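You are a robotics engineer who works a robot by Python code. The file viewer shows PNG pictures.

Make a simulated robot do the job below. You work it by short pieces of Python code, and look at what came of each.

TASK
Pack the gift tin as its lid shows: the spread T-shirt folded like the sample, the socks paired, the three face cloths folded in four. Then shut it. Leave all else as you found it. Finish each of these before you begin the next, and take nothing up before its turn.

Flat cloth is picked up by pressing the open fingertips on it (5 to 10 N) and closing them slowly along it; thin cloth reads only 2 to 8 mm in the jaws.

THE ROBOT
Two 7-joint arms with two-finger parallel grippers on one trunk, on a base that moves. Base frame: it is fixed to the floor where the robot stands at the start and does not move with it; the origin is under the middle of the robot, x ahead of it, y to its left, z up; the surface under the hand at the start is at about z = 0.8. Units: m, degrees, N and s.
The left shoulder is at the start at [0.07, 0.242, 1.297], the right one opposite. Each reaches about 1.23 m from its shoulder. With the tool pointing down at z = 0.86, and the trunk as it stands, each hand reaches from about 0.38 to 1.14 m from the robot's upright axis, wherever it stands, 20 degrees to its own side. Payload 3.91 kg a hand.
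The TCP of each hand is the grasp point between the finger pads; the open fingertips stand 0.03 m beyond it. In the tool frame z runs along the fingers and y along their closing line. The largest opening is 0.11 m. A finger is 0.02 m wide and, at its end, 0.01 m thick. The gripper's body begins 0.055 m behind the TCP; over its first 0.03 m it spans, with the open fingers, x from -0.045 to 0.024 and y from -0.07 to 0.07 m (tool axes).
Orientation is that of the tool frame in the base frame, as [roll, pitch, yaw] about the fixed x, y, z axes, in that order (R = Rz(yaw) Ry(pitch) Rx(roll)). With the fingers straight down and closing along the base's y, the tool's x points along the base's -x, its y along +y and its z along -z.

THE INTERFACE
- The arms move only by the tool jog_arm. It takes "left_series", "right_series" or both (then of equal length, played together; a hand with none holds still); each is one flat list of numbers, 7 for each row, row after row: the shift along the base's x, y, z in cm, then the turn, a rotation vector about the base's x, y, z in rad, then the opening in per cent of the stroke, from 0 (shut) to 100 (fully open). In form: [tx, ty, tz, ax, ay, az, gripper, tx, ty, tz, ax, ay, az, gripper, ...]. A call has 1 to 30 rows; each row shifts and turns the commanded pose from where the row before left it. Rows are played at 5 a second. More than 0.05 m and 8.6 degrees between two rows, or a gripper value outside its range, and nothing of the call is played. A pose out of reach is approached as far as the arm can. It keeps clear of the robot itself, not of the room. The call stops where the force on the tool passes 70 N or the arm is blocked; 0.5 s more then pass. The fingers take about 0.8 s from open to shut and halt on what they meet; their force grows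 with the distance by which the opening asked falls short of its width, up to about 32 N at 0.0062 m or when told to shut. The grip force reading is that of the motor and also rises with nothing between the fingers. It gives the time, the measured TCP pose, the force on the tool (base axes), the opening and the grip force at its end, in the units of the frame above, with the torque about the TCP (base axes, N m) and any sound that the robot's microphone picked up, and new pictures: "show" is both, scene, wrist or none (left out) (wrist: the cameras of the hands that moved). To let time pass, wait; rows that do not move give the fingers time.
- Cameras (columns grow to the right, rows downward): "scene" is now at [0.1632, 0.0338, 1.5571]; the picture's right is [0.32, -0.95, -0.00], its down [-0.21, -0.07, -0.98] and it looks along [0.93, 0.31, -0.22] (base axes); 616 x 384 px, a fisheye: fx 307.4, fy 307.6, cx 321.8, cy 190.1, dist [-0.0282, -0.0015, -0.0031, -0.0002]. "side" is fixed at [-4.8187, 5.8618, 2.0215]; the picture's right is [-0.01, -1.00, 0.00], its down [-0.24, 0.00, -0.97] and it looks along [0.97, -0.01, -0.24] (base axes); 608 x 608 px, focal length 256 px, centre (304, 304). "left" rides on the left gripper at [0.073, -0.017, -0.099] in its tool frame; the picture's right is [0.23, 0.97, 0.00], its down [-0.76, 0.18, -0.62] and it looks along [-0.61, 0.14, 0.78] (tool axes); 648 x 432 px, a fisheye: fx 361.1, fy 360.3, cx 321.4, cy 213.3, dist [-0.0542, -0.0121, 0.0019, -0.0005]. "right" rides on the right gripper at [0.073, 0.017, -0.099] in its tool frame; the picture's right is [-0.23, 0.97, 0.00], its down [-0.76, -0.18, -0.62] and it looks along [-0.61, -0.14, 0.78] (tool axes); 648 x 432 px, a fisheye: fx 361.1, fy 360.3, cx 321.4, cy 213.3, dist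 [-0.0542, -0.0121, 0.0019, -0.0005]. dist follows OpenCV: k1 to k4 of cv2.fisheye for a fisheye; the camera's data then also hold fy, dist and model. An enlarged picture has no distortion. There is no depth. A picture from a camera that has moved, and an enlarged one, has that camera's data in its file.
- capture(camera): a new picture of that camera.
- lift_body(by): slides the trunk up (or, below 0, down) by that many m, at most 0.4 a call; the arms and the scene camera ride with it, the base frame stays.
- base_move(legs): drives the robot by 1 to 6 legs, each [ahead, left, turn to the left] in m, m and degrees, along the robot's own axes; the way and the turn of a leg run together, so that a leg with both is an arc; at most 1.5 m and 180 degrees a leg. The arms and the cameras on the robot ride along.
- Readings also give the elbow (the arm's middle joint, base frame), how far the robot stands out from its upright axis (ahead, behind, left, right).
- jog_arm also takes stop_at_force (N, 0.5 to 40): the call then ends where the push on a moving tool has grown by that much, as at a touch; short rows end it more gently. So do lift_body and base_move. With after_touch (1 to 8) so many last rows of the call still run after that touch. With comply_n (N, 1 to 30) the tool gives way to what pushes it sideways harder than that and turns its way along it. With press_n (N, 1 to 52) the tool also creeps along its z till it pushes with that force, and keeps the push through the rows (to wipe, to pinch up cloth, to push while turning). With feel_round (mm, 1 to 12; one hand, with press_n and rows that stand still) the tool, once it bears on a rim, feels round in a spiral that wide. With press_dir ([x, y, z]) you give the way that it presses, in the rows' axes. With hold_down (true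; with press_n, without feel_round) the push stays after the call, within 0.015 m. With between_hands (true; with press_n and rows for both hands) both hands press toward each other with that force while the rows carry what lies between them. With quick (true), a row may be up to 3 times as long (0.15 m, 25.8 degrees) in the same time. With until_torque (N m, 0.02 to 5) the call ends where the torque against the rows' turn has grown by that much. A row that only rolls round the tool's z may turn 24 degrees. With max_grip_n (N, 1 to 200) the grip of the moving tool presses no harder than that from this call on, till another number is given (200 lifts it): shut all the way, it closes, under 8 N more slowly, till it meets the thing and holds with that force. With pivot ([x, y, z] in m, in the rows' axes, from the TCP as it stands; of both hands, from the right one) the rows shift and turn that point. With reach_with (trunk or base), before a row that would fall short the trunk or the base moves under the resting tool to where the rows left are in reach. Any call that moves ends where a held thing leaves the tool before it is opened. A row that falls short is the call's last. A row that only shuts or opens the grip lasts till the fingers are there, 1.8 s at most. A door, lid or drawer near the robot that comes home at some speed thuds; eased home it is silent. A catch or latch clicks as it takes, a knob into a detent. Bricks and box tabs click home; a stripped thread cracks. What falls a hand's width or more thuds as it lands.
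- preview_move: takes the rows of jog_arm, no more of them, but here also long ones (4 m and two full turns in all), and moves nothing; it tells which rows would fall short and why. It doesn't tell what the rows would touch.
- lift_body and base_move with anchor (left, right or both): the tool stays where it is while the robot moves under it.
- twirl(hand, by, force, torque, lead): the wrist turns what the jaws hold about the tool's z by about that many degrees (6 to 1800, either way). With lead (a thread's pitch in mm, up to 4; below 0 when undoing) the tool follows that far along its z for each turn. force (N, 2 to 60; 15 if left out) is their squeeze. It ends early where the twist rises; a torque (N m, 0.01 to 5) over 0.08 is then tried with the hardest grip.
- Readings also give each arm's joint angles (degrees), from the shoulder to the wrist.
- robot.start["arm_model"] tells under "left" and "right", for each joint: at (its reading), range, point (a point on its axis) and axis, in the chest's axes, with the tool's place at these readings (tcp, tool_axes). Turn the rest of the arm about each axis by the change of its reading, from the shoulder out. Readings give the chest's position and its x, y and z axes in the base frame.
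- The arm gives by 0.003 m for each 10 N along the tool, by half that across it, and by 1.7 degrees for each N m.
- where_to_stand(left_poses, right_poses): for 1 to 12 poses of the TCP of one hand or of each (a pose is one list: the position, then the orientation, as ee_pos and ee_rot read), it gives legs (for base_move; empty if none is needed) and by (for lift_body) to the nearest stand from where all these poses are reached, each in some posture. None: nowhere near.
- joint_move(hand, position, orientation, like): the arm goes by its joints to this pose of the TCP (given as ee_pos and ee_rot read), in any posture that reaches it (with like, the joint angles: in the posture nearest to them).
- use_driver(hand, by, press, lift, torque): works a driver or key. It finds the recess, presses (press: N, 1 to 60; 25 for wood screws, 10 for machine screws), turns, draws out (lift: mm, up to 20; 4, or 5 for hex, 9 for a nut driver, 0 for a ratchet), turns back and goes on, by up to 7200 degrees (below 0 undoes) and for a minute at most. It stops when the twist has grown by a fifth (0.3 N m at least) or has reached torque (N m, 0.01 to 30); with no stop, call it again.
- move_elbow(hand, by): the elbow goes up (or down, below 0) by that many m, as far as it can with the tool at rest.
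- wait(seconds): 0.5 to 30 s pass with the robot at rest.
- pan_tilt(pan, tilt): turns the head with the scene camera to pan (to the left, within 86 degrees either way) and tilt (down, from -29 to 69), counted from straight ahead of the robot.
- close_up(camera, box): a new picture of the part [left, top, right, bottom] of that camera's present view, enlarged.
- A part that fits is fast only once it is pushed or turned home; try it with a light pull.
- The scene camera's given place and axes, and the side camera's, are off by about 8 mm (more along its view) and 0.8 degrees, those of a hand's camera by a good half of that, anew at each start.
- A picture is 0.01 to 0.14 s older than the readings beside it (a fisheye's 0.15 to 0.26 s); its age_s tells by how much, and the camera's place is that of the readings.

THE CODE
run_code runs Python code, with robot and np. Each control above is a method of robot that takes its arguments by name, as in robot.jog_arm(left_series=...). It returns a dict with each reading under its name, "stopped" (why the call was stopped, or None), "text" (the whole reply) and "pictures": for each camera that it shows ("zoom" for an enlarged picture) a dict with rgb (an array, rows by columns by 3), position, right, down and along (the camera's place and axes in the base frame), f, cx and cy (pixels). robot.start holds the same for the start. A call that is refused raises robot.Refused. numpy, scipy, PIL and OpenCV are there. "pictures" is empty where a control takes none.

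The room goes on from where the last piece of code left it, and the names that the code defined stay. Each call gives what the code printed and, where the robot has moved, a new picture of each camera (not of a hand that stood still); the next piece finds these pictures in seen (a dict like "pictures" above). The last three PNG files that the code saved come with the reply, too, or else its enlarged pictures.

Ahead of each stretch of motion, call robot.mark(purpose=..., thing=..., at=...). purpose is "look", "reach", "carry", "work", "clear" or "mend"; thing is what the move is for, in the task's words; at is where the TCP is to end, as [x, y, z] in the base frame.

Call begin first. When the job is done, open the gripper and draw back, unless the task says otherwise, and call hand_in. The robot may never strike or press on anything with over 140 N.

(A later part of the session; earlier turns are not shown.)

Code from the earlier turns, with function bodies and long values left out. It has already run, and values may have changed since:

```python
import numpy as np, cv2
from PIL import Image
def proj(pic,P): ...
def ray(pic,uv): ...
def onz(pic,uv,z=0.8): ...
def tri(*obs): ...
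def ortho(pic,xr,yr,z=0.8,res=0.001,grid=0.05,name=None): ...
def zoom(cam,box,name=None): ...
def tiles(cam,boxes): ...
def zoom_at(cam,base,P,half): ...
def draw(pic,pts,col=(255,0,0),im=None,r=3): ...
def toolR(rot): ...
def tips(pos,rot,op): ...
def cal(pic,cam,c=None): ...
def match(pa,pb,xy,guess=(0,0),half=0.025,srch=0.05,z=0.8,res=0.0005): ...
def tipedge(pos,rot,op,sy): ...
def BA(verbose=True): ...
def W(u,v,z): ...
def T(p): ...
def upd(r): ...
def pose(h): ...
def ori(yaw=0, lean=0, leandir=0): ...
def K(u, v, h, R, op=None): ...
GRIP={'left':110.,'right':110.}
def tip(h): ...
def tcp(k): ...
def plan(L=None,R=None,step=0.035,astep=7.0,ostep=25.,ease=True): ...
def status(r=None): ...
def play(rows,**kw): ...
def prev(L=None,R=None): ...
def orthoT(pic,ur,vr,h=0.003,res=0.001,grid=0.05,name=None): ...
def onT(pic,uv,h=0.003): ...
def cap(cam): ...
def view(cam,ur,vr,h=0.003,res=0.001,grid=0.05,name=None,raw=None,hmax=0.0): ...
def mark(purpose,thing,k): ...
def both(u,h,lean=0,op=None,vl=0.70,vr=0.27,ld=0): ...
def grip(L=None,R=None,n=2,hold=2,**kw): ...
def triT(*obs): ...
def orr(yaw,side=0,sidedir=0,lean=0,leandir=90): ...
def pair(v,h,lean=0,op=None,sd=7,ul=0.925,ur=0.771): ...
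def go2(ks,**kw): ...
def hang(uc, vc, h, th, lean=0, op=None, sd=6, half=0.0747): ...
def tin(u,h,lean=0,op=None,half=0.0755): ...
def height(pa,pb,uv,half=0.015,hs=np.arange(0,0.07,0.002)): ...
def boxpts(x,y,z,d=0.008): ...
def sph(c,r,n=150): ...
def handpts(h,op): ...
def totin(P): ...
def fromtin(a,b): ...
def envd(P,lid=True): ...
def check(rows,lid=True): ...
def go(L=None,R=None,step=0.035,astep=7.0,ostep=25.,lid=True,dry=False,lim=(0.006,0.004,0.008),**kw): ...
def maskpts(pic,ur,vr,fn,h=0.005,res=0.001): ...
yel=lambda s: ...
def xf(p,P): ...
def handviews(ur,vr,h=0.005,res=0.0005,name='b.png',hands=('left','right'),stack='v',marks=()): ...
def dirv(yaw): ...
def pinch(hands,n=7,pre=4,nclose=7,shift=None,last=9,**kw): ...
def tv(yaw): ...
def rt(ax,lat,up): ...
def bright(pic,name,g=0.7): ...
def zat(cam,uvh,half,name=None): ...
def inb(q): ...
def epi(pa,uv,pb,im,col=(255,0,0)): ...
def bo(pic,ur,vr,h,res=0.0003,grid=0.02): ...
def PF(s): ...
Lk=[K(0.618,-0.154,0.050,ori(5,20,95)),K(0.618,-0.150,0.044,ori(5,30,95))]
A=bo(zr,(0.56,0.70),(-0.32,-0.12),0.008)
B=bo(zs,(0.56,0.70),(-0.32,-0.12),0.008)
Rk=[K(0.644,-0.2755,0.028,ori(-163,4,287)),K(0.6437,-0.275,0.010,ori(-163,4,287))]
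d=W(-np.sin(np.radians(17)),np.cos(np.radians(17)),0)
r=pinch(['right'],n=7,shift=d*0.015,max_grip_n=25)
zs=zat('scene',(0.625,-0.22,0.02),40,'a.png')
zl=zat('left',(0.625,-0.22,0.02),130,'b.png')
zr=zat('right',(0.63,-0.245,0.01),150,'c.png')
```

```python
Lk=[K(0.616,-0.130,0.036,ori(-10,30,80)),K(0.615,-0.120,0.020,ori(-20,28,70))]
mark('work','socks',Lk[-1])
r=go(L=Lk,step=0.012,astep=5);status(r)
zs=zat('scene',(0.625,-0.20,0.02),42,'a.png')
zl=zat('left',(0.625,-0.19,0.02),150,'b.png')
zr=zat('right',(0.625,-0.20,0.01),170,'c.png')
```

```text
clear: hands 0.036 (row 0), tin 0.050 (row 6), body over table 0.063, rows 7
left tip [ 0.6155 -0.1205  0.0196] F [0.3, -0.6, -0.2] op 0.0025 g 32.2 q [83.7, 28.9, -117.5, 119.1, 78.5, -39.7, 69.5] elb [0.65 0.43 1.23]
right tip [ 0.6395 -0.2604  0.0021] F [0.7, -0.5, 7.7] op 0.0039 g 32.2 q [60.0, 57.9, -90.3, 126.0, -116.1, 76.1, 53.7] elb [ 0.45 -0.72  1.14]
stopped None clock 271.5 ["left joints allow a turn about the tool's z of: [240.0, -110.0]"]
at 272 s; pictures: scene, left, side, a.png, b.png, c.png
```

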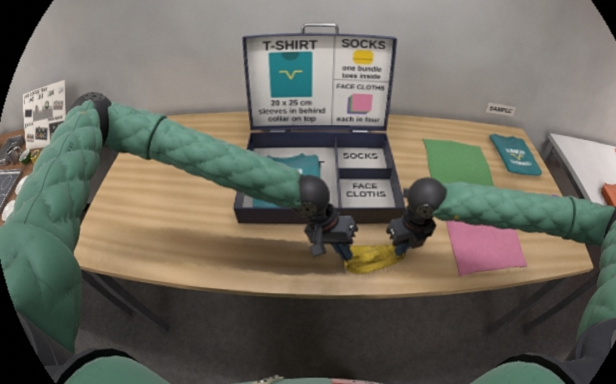

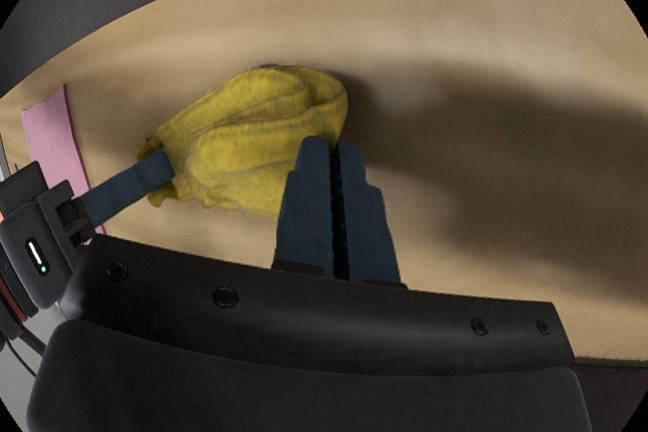

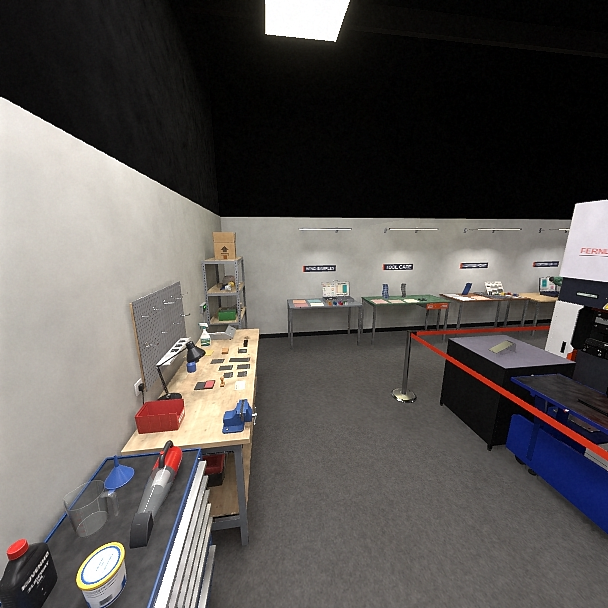

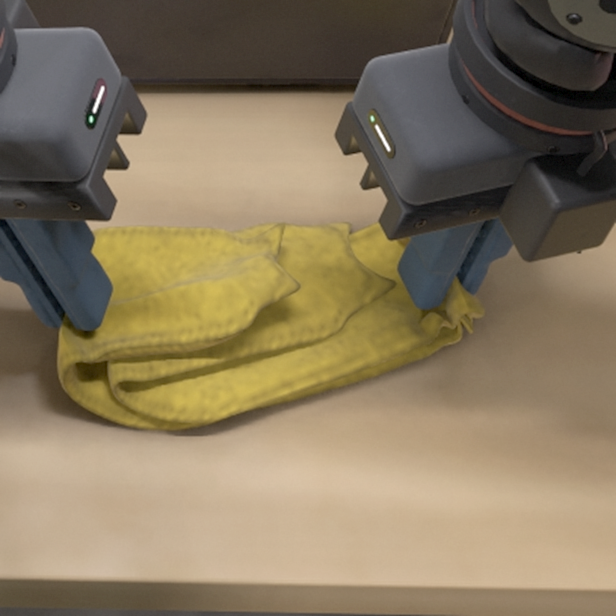

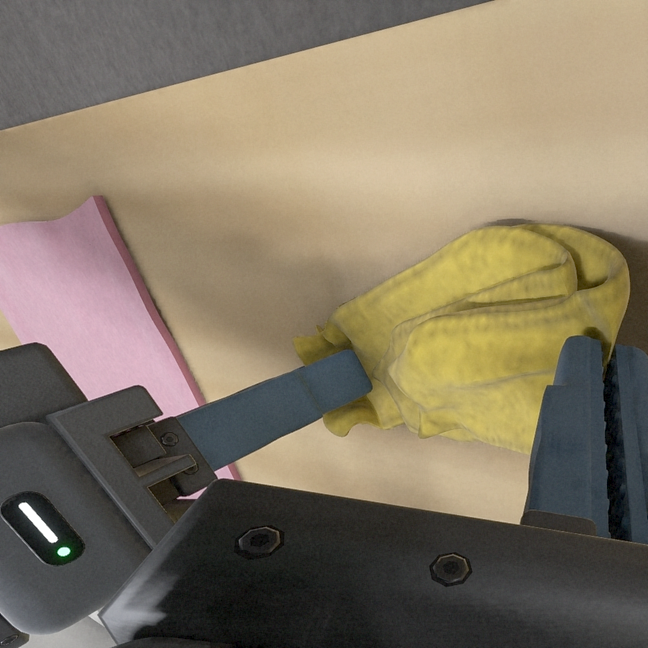

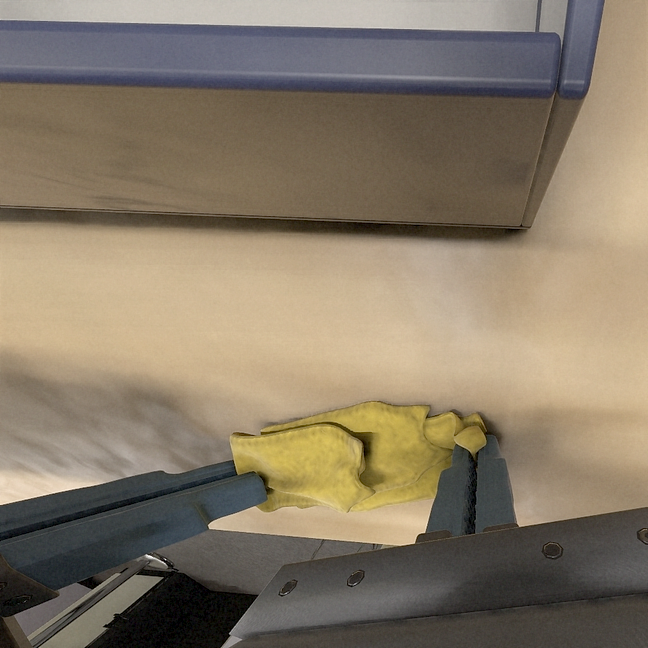

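```python
R0=ori(-20,28,70)
Lk=[K(0.6165,-0.117,0.024,R0,18),K(0.622,-0.095,0.060,ori(-18,28,72),22),K(0.62,0.02,0.11,ori(-10,30,85),35)]
mark('clear','socks',Lk[-1])
grip(L=14,n=2,hold=1)
r=go(L=Lk,step=np.array([0.01,0.025,0.04]));status(r)
zs=zat('scene',(0.625,-0.19,0.02),38,'a.png')
zr=zat('right',(0.625,-0.19,0.01),100,'b.png')
A=bo(zr,(0.56,0.70),(-0.29,-0.09),0.012);B=bo(zs,(0.56,0.70),(-0.29,-0.09),0.012)
Image.fromarray(np.vstack([A,B])).save('c.png')
```

```text
clear: hands 0.054 (row 0), tin 0.049 (row 0), body over table 0.067, rows 7
left tip [0.62   0.0202 0.11  ] F [0.0, -0.2, -0.2] op 0.0336 g 0.1 q [91.5, 49.2, -117.9, 131.3, 79.9, -40.2, 70.0] elb [0.54 0.59 1.29]
right tip [ 0.6394 -0.2599  0.0021] F [0.6, -1.2, 6.3] op 0.0037 g 32.1 q [60.0, 57.9, -90.2, 125.9, -115.9, 76.1, 53.6] elb [ 0.45 -0.72  1.14]
stopped None clock 275.1 ["left joints allow a turn about the tool's z of: [250.0, -100.0]"]
at 275 s; pictures: scene, left, side, a.png, b.png, c.png
```

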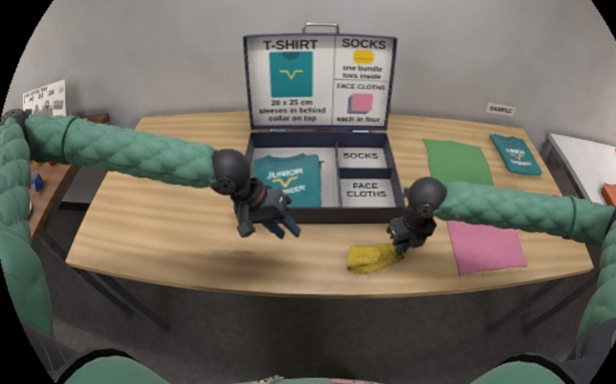

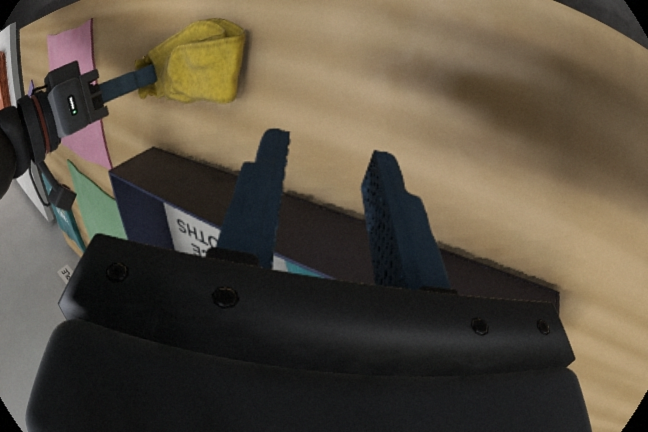

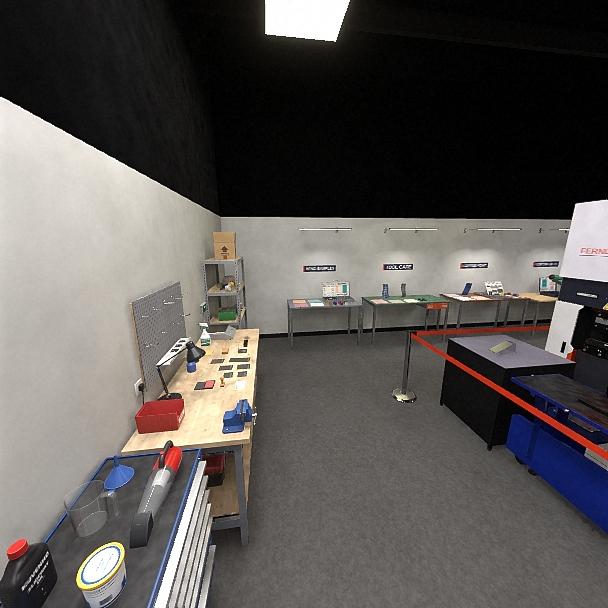

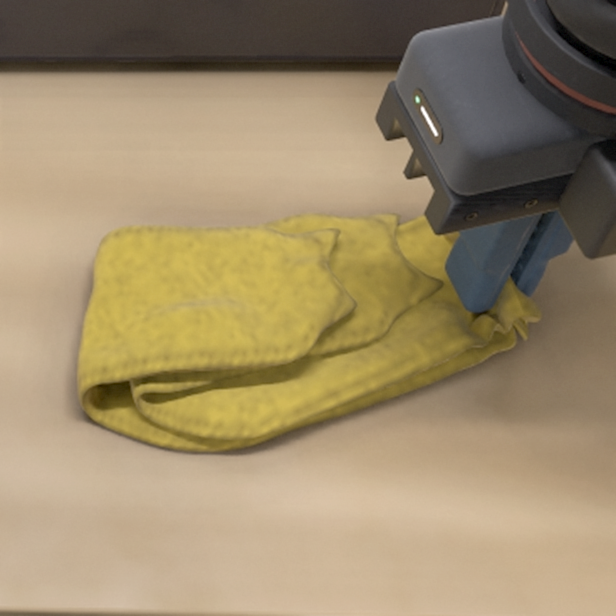

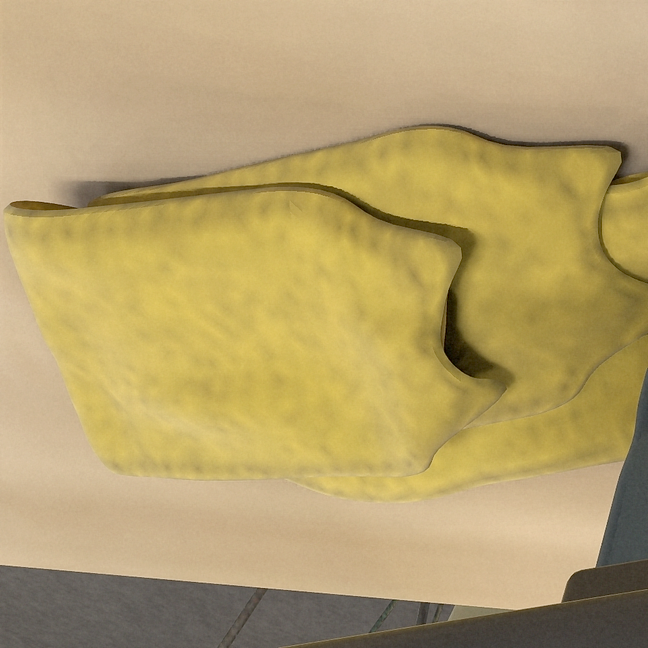

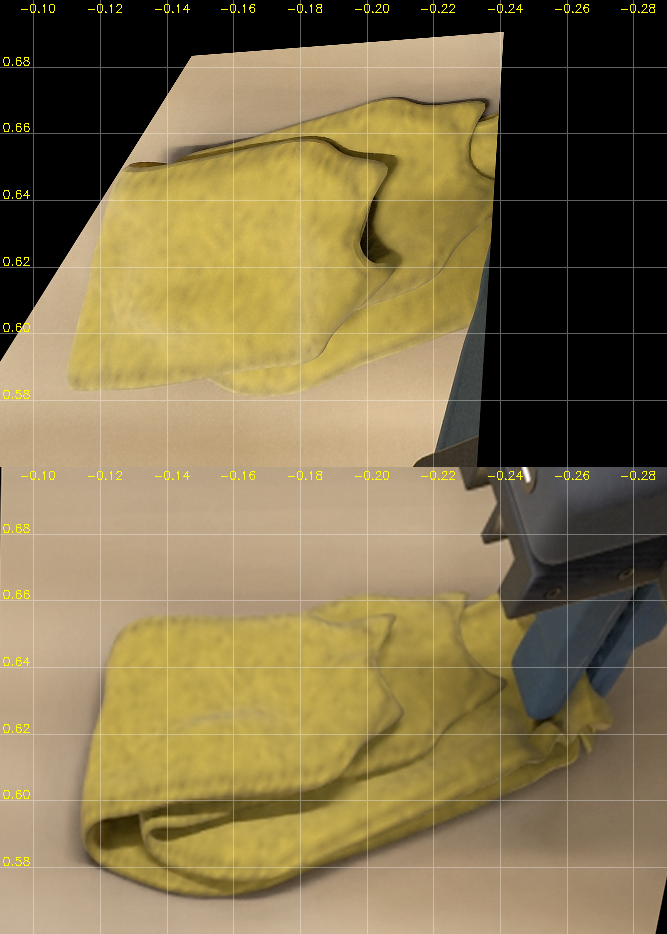

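```python
Rk=[K(0.636,-0.250,0.032,ori(-165,0,90)),K(0.630,-0.218,0.062,ori(-171,10,100)),K(0.627,-0.178,0.064,ori(-178,20,92)),K(0.627,-0.150,0.046,ori(-183,26,87)),K(0.627,-0.138,0.030,ori(-185,28,85))]
Lk=[K(0.62,v,0.11,ori(-10,30,85)) for v in (0.03,0.05,0.07,0.08,0.085)]
prev(Lk,Rk)
mark('work','socks',Rk[-1])
r=go(L=Lk,R=Rk,step=0.016,astep=5);status(r)
zs=zat('scene',(0.625,-0.165,0.02),32,'a.png')
zr=zat('right',(0.625,-0.165,0.02),130,'b.png')
zl=zat('left',(0.625,-0.165,0.02),60,'c.png')
```

```text
every row is in reach
clear: hands 0.052 (row 12), tin 0.049 (row 0), body over table 0.073, rows 13
left tip [0.6194 0.0844 0.1096] F [-0.2, -0.1, -0.1] op 0.0336 g 0.2 q [92.2, 57.1, -119.1, 132.1, 84.5, -41.1, 60.0] elb [0.49 0.64 1.3 ]
right tip [ 0.6269 -0.138   0.0271] F [0.1, -0.5, 0.1] op 0.0037 g 31.6 q [77.1, 28.9, -109.5, 120.0, -108.6, 101.5, 101.7] elb [ 0.65 -0.51  1.18]
stopped None clock 278.9 ["left joints allow a turn about the tool's z of: [230.0, -110.0]", "right joints allow a turn about the tool's z of: [70.0, -270.0]"]
at 279 s; pictures: scene, right, left, side, a.png, b.png, c.png
```

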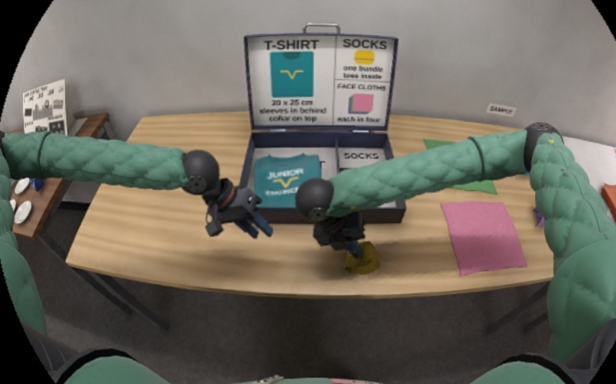

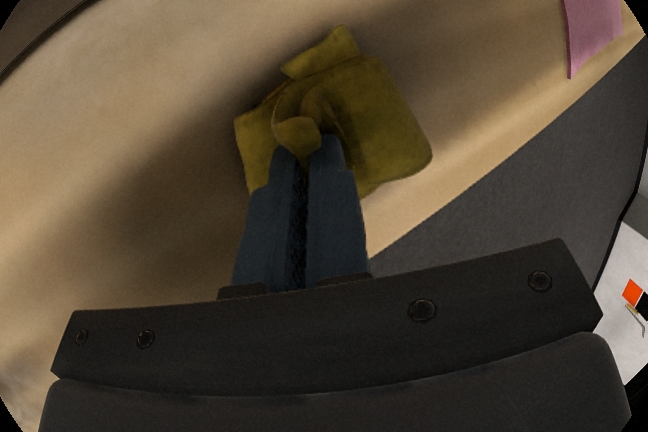

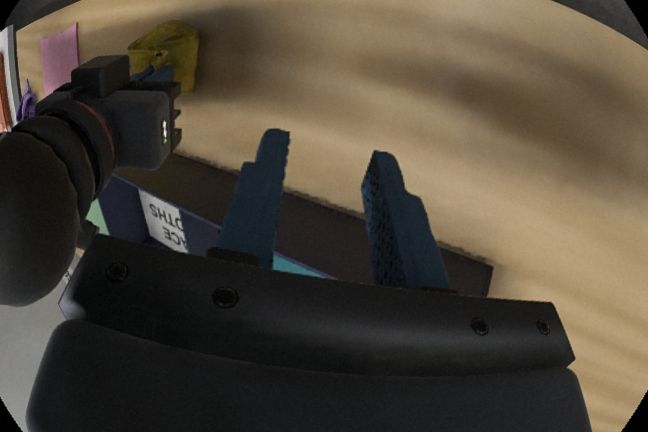

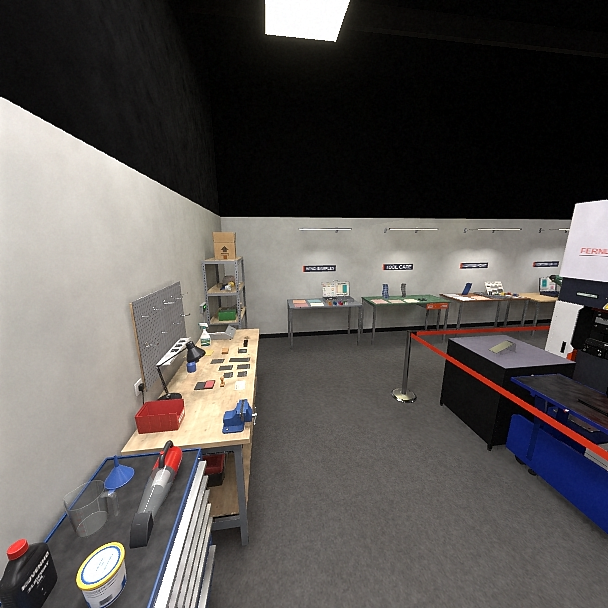

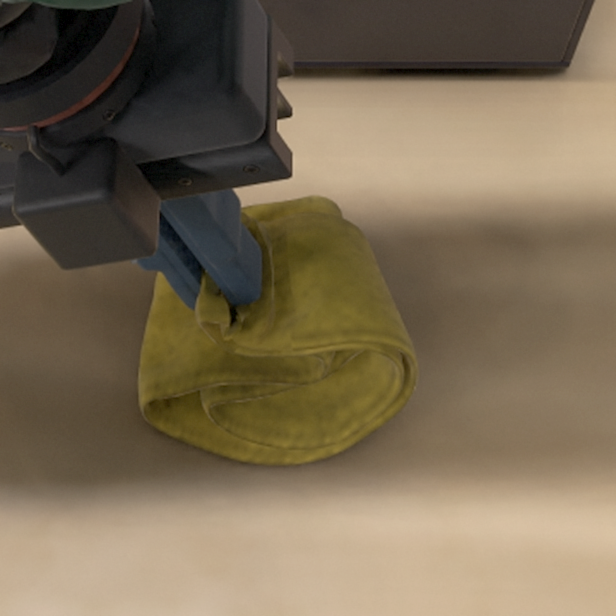

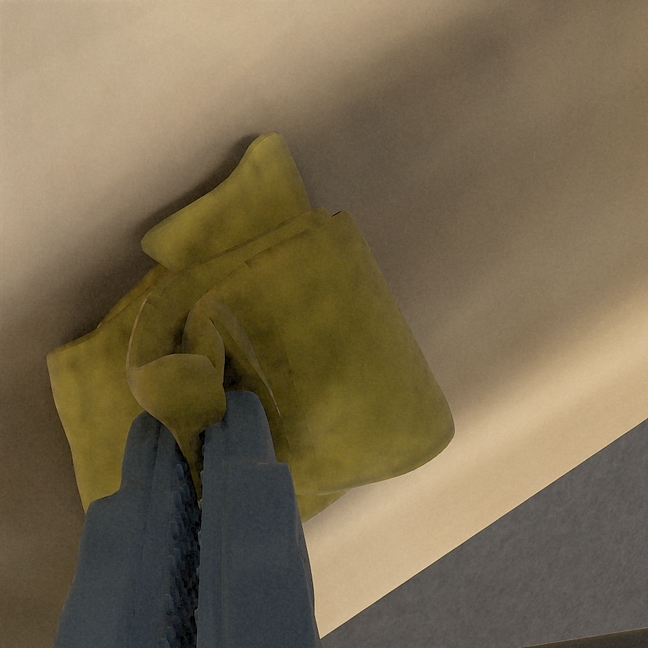

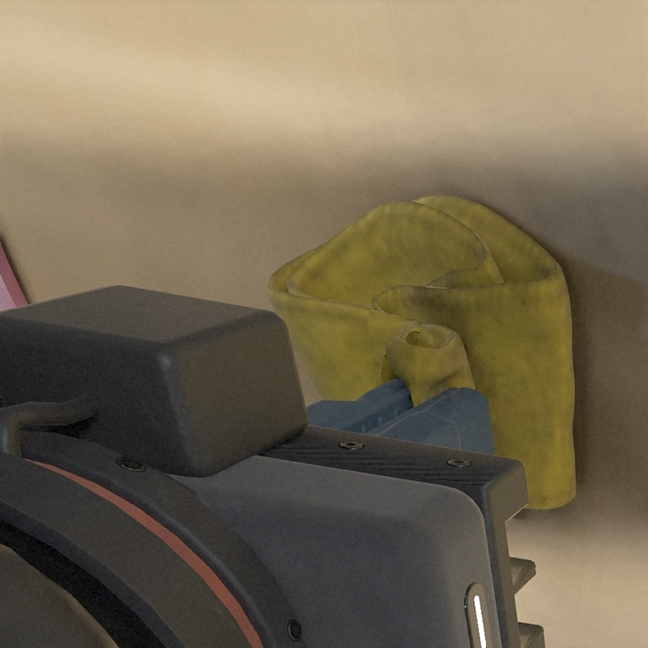

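```python
print('rear far',triT((zr,(48,352)),(zl,(572,503))))
print('rear near',triT((zs,(141,403)),(zl,(560,272))))
print('front near',triT((zs,(416,362)),(zr,(453,425))),triT((zs,(416,362)),(zl,(268,288))))
print('shoulder',triT((zs,(325,198)),(zr,(270,133))))
print('front far',triT((zs,(355,226)),(zr,(345,212))))
print('heel near',triT((zs,(285,463)),(zl,(440,196))))
print('toe far tip',[onT(zr,(141,243),h).round(3) for h in (0.02,0.03)])
A=bo(zr,(0.56,0.70),(-0.24,-0.09),0.025);B=bo(zs,(0.56,0.70),(-0.24,-0.09),0.025)
Image.fromarray(np.hstack([A,B])).save('c.png')
```

```text
rear far (array([ 0.6495, -0.1205,  0.0027]), array([0.0009, 0.0009]))
rear near (array([ 0.5911, -0.1091,  0.0066]), array([0.0034, 0.0034]))
front near (array([ 0.5984, -0.1962,  0.0311]), array([0.0006, 0.0006])) (array([ 0.6003, -0.1972,  0.0304]), array([0.001, 0.001]))
shoulder (array([ 0.6696, -0.1761,  0.0144]), array([0.0002, 0.0002]))
front far (array([ 0.653 , -0.1833,  0.0234]), array([0.0005, 0.0005]))
heel near (array([ 0.5766, -0.1565,  0.001 ]), array([0.0009, 0.0009]))
toe far tip [array([[ 0.664, -0.143,  0.02 ]]), array([[ 0.667, -0.14 ,  0.03 ]])]
at 279 s; pictures: c.png
```

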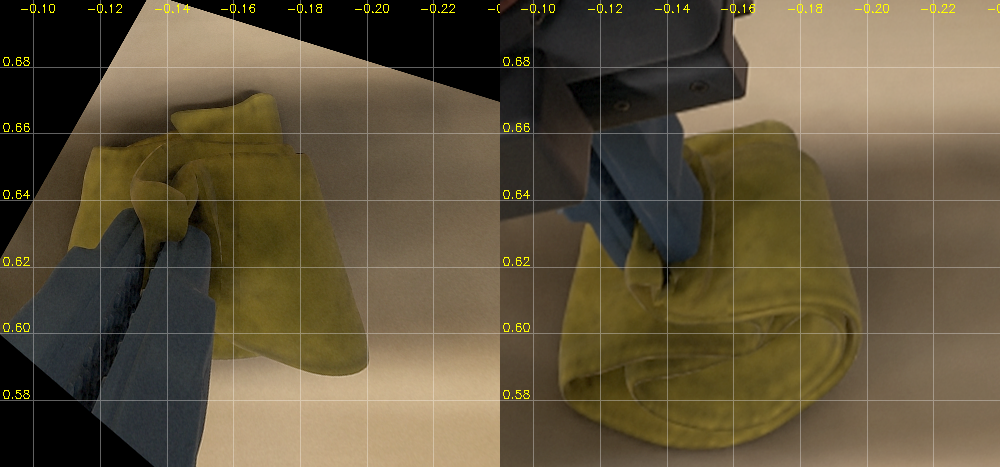

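```python
Rk=[K(0.630,-0.134,0.016,ori(-186,18,85))]
mark('work','socks',Rk[-1])
r=go(R=Rk,step=0.01,astep=5)
Rk=[K(0.630,-0.129,0.016,ori(-186,17,85),14),K(0.630,-0.121,0.018,ori(-186,15,85),32),K(0.630,-0.122,0.046,ori(-186,8,85),42)]
mark('clear','socks',Rk[-1])
r=go(R=Rk,step=0.012,astep=5,ostep=6);status(r)
zs=zat('scene',(0.625,-0.155,0.02),32,'a.png')
zr=zat('right',(0.625,-0.155,0.02),130,'b.png')
zl=zat('left',(0.625,-0.155,0.02),60,'c.png')
```

```text
clear: hands 0.058 (row 0), tin 0.058 (row 3), body over table 0.071, rows 4
clear: hands 0.077 (row 5), tin 0.058 (row 0), body over table 0.076, rows 10
left tip [0.6197 0.0845 0.1095] F [0.0, 0.1, -0.2] op 0.0336 g 0.1 q [92.2, 57.2, -119.1, 132.0, 84.6, -41.1, 59.9] elb [0.48 0.64 1.3 ]
right tip [ 0.6302 -0.1224  0.0455] F [0.3, -0.4, -0.4] op 0.0409 g 0.0 q [75.1, 37.2, -103.1, 125.4, -112.2, 87.5, 98.4] elb [ 0.61 -0.58  1.18]
stopped None clock 282.9 ["right joints allow a turn about the tool's z of: [80.0, -280.0]"]
at 283 s; pictures: scene, right, side, a.png, b.png, c.png
```

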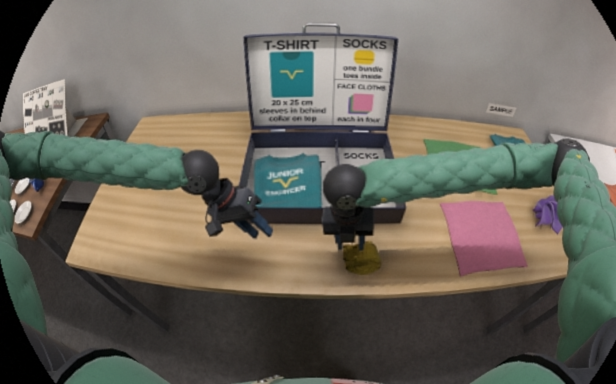

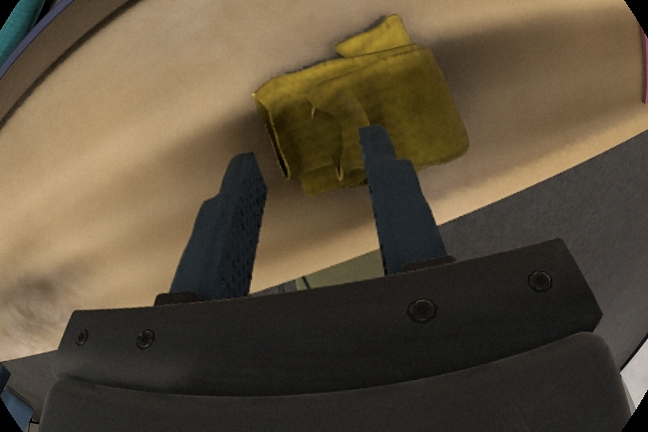

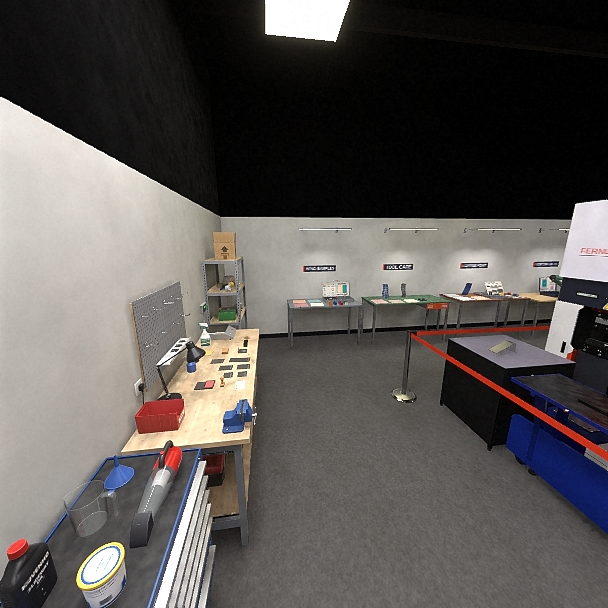

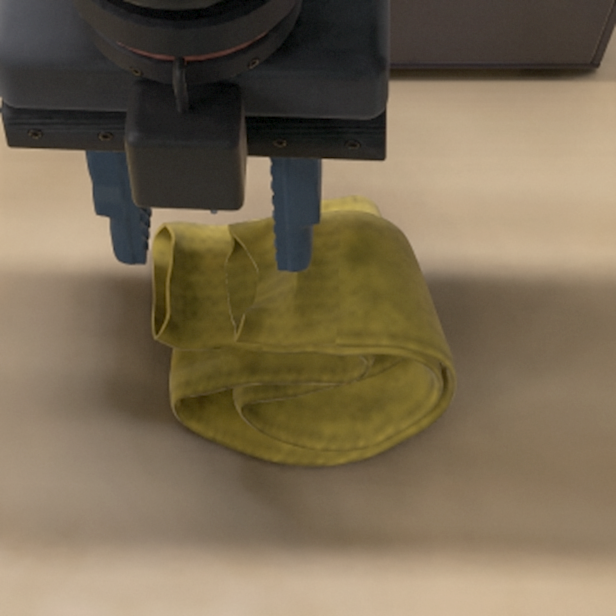

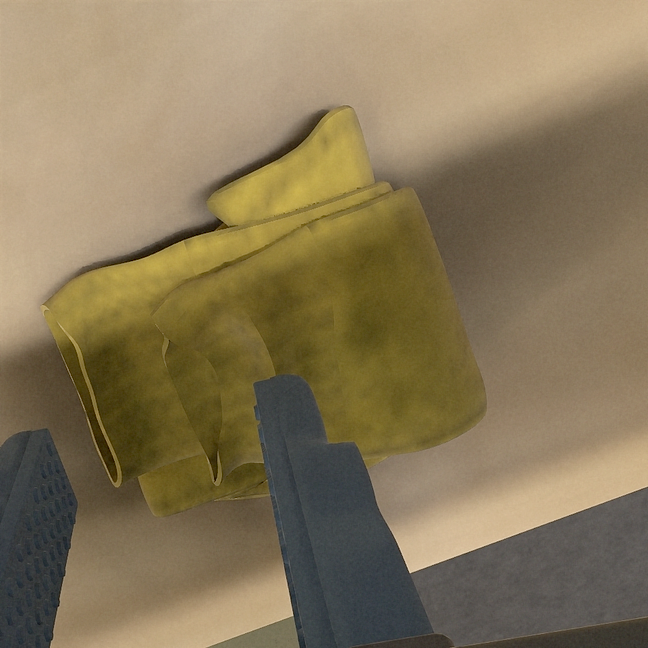

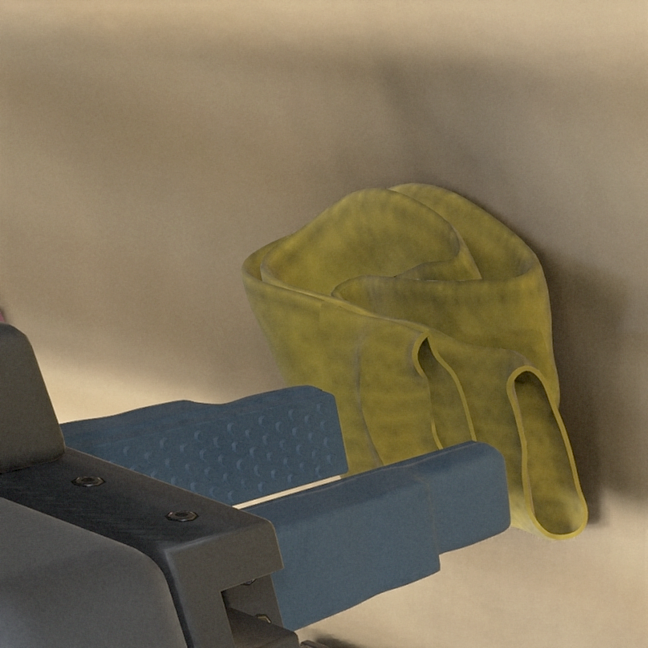

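```python
Rk=[K(0.627,-0.140,0.064,ori(-140,3,85),80),K(0.6235,-0.162,0.048,ori(-91,0,0),108)]
prev(None,Rk)
mark('reach','socks',K(0.6235,-0.162,0.002,ori(-91,0,0)))
r=go(R=Rk,step=0.03,astep=7.5);status(r)
zs=zat('scene',(0.625,-0.155,0.02),36,'a.png')
zr=zat('right',(0.625,-0.155,0.02),150,'b.png')
A=bo(zr,(0.55,0.70),(-0.24,-0.09),0.015);B=bo(zs,(0.55,0.70),(-0.24,-0.09),0.015)
Image.fromarray(np.hstack([A,B])).save('c.png')
```

```text
every row is in reach
clear: hands 0.103 (row 0), tin 0.040 (row 14), body over table 0.123, rows 15
left tip [0.6195 0.0841 0.1096] F [0.0, 0.0, 0.0] op 0.0336 g 0.1 q [92.2, 57.2, -119.1, 132.0, 84.7, -41.1, 59.8] elb [0.48 0.64 1.3 ]
right tip [ 0.6231 -0.1622  0.0482] F [-0.1, -0.1, 0.2] op 0.1068 g 0.1 q [83.9, 43.8, -113.2, 129.3, -111.6, 72.2, 1.5] elb [ 0.58 -0.63  1.24]
stopped None clock 286.4 ["right joints allow a turn about the tool's z of: [180.0, -180.0]"]
at 286 s; pictures: scene, right, side, a.png, b.png, c.png
```

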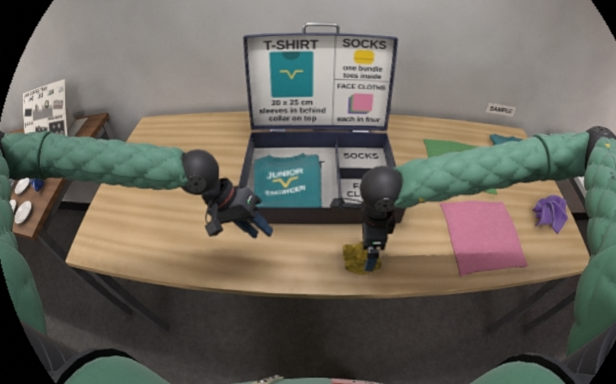

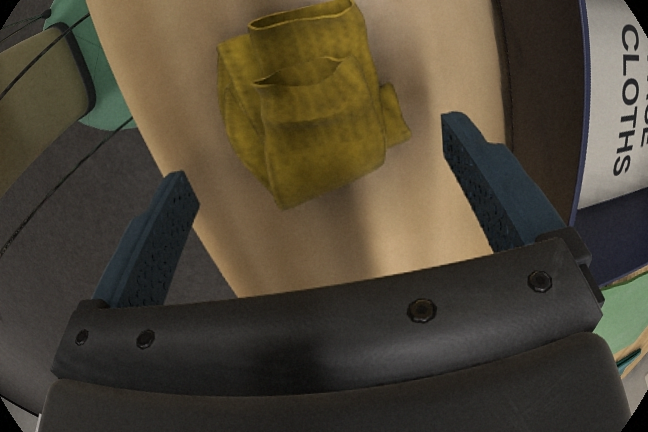

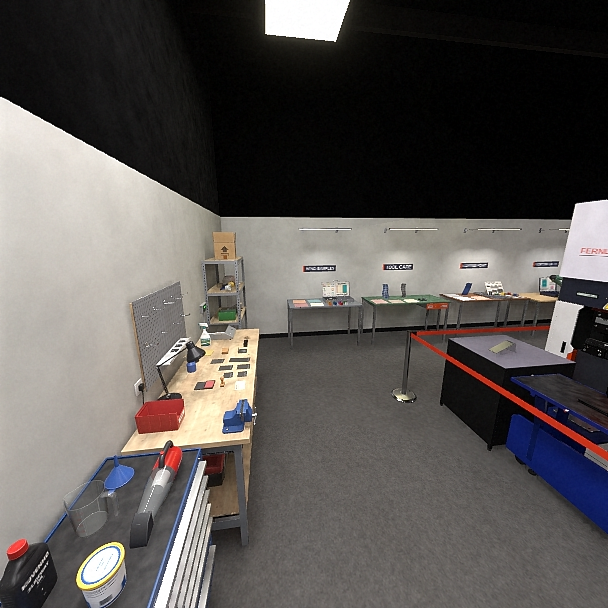

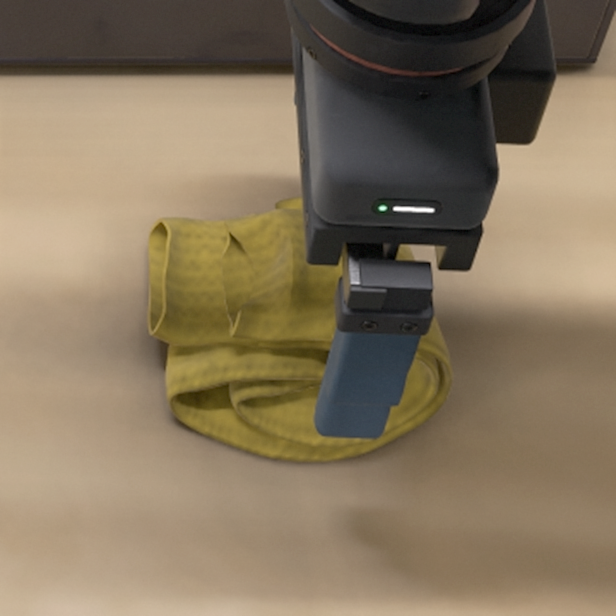

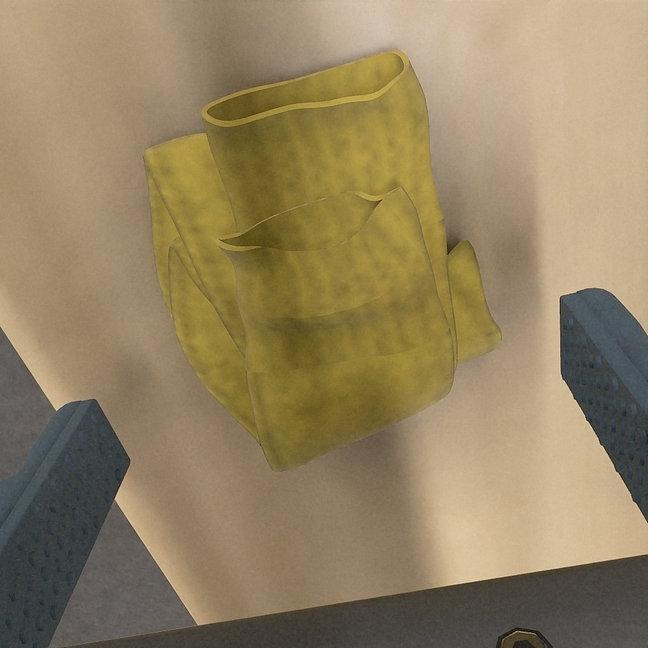

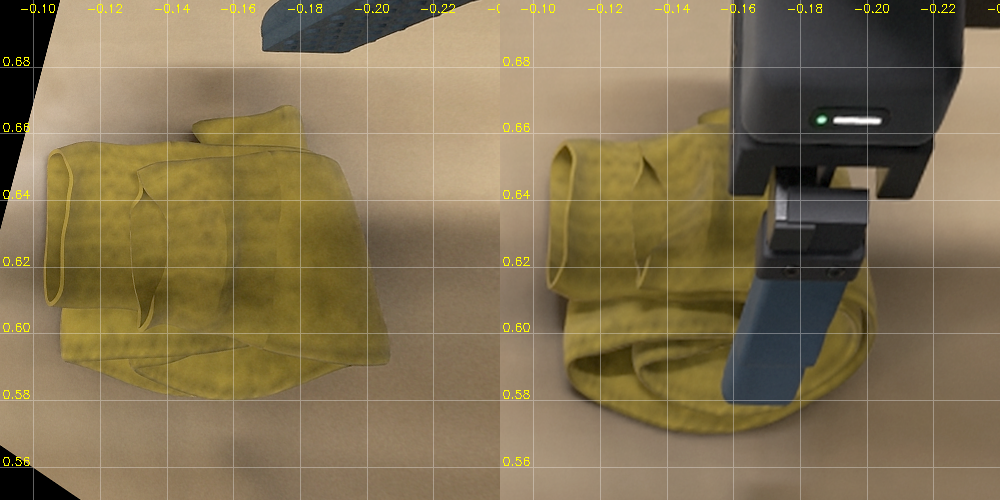

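```python
Rk=[K(0.6228,-0.164,0.0005,ori(-91,0,0))]
r=go(R=Rk,step=0.018)
r=grip(R=42,n=8,hold=1);status(r)
zs=zat('scene',(0.625,-0.155,0.02),36,'a.png')
zr=zat('right',(0.625,-0.150,0.02),170,'b.png')
zl=zat('left',(0.625,-0.155,0.02),60,'c.png')
```

```text
clear: hands 0.119 (row 4), tin 0.041 (row 0), body over table 0.086, rows 5
left tip [0.6198 0.0838 0.1095] F [0.0, 0.0, -0.2] op 0.0336 g 0.0 q [92.1, 57.1, -119.1, 131.9, 84.5, -41.0, 59.8] elb [0.49 0.64 1.3 ]
right tip [ 0.6228 -0.1647  0.0007] F [0.1, 0.1, 0.3] op 0.0413 g 0.5 q [80.2, 43.2, -115.1, 126.7, -116.8, 69.4, 1.7] elb [ 0.58 -0.63  1.22]
stopped None clock 291.5 ["right joints allow a turn about the tool's z of: [180.0, -180.0]"]
at 292 s; pictures: scene, right, side, a.png, b.png, c.png
```

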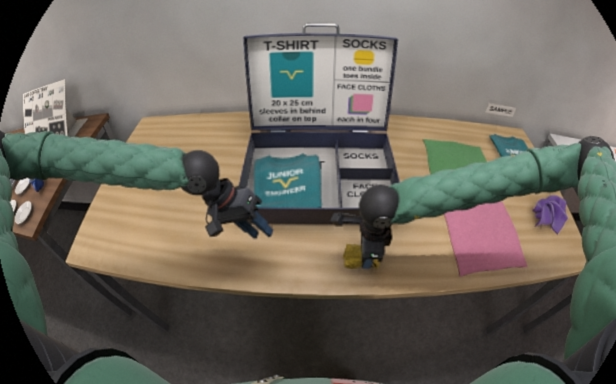

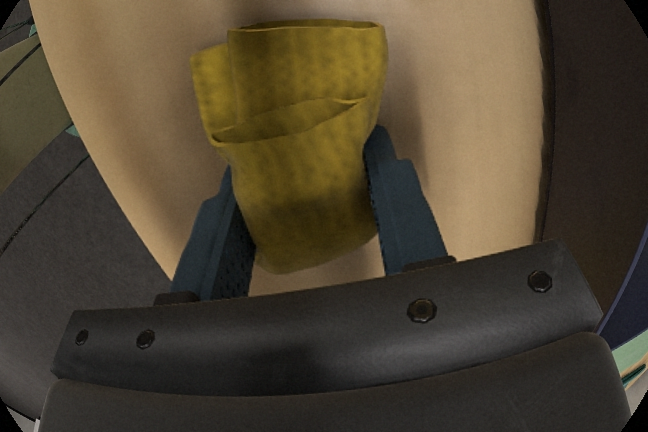

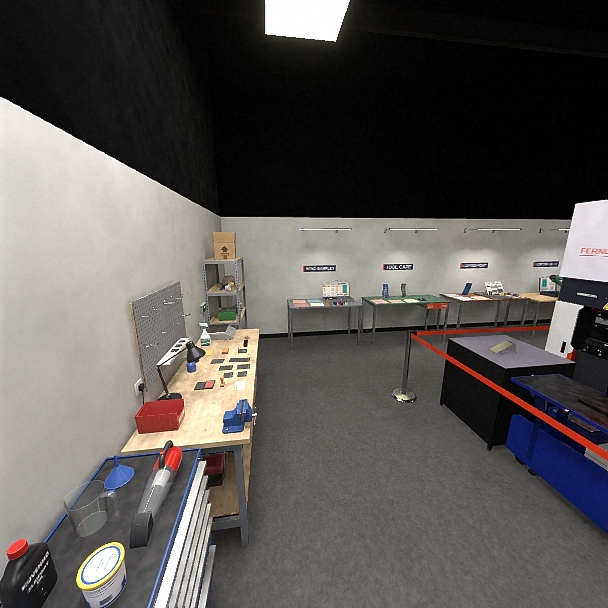

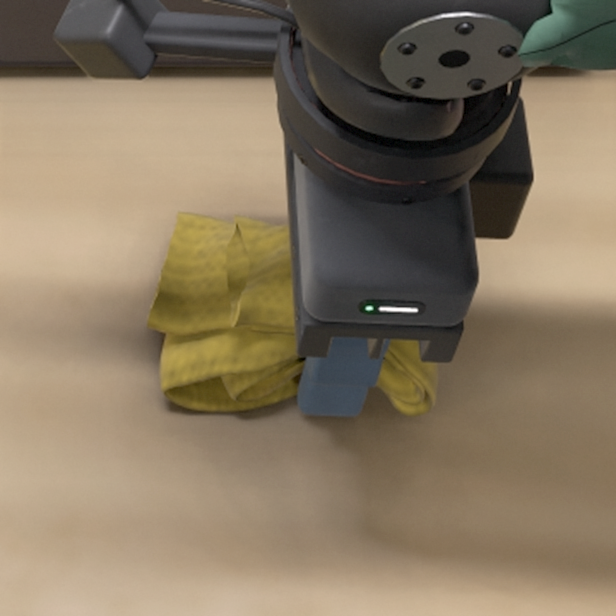

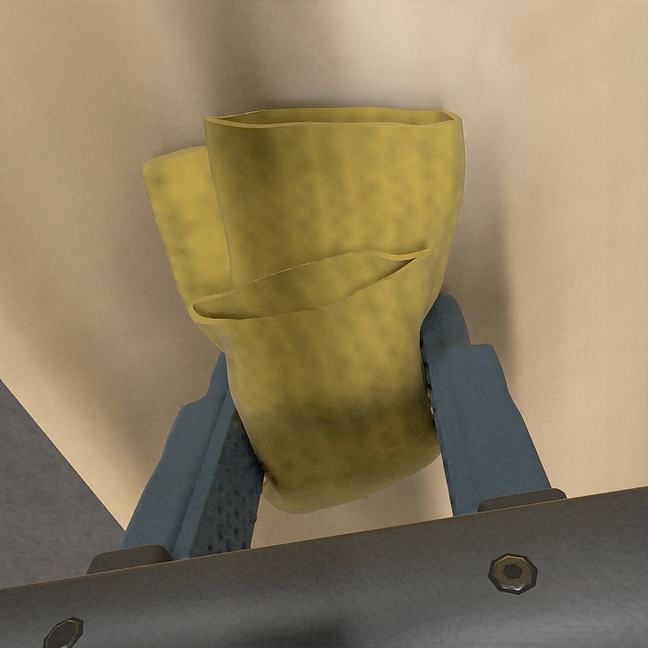

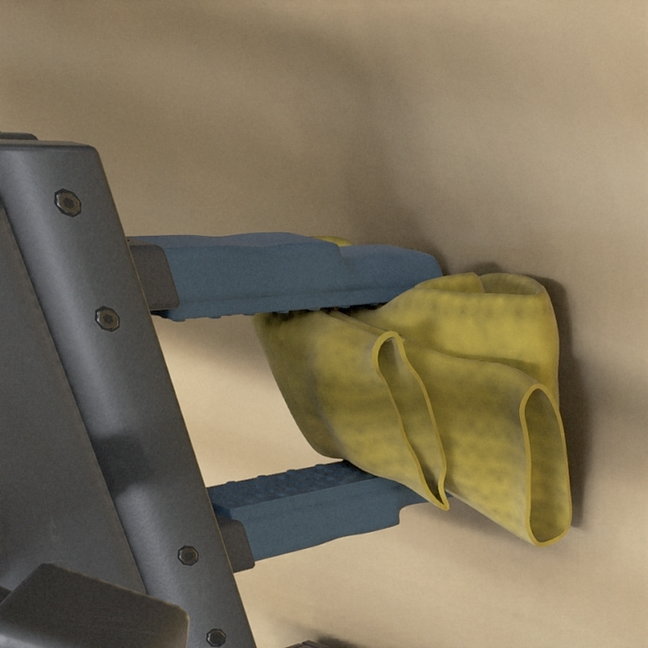

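```python
r=grip(R=29,n=3,hold=1)
Rk=[K(0.625,-0.164,0.05,ori(-88,0,0))]
mark('carry','socks',K(0.972,-0.177,0.01,ori(-3,0,0)))
r=go(R=Rk,step=0.015);status(r)
zs=zat('scene',(0.625,-0.155,0.05),36,'a.png')
zr=zat('right',(0.625,-0.150,0.06),170,'b.png')
zl=zat('left',(0.625,-0.155,0.05),60,'c.png')
```

```text
clear: hands 0.121 (row 0), tin 0.045 (row 0), body over table 0.093, rows 5
left tip [0.6198 0.0838 0.1097] F [0.0, 0.0, -0.2] op 0.0336 g 0.0 q [92.2, 57.1, -119.1, 132.0, 84.7, -41.1, 59.8] elb [0.48 0.64 1.3 ]
right tip [ 0.6256 -0.1637  0.0501] F [0.1, -0.2, -0.2] op 0.0273 g 1.9 q [84.5, 44.0, -113.7, 129.4, -111.9, 71.6, -1.6] elb [ 0.58 -0.63  1.25]
stopped None clock 294.7 ["right joints allow a turn about the tool's z of: [180.0, -180.0]"]
at 295 s; pictures: scene, right, side, a.png, b.png, c.png
```

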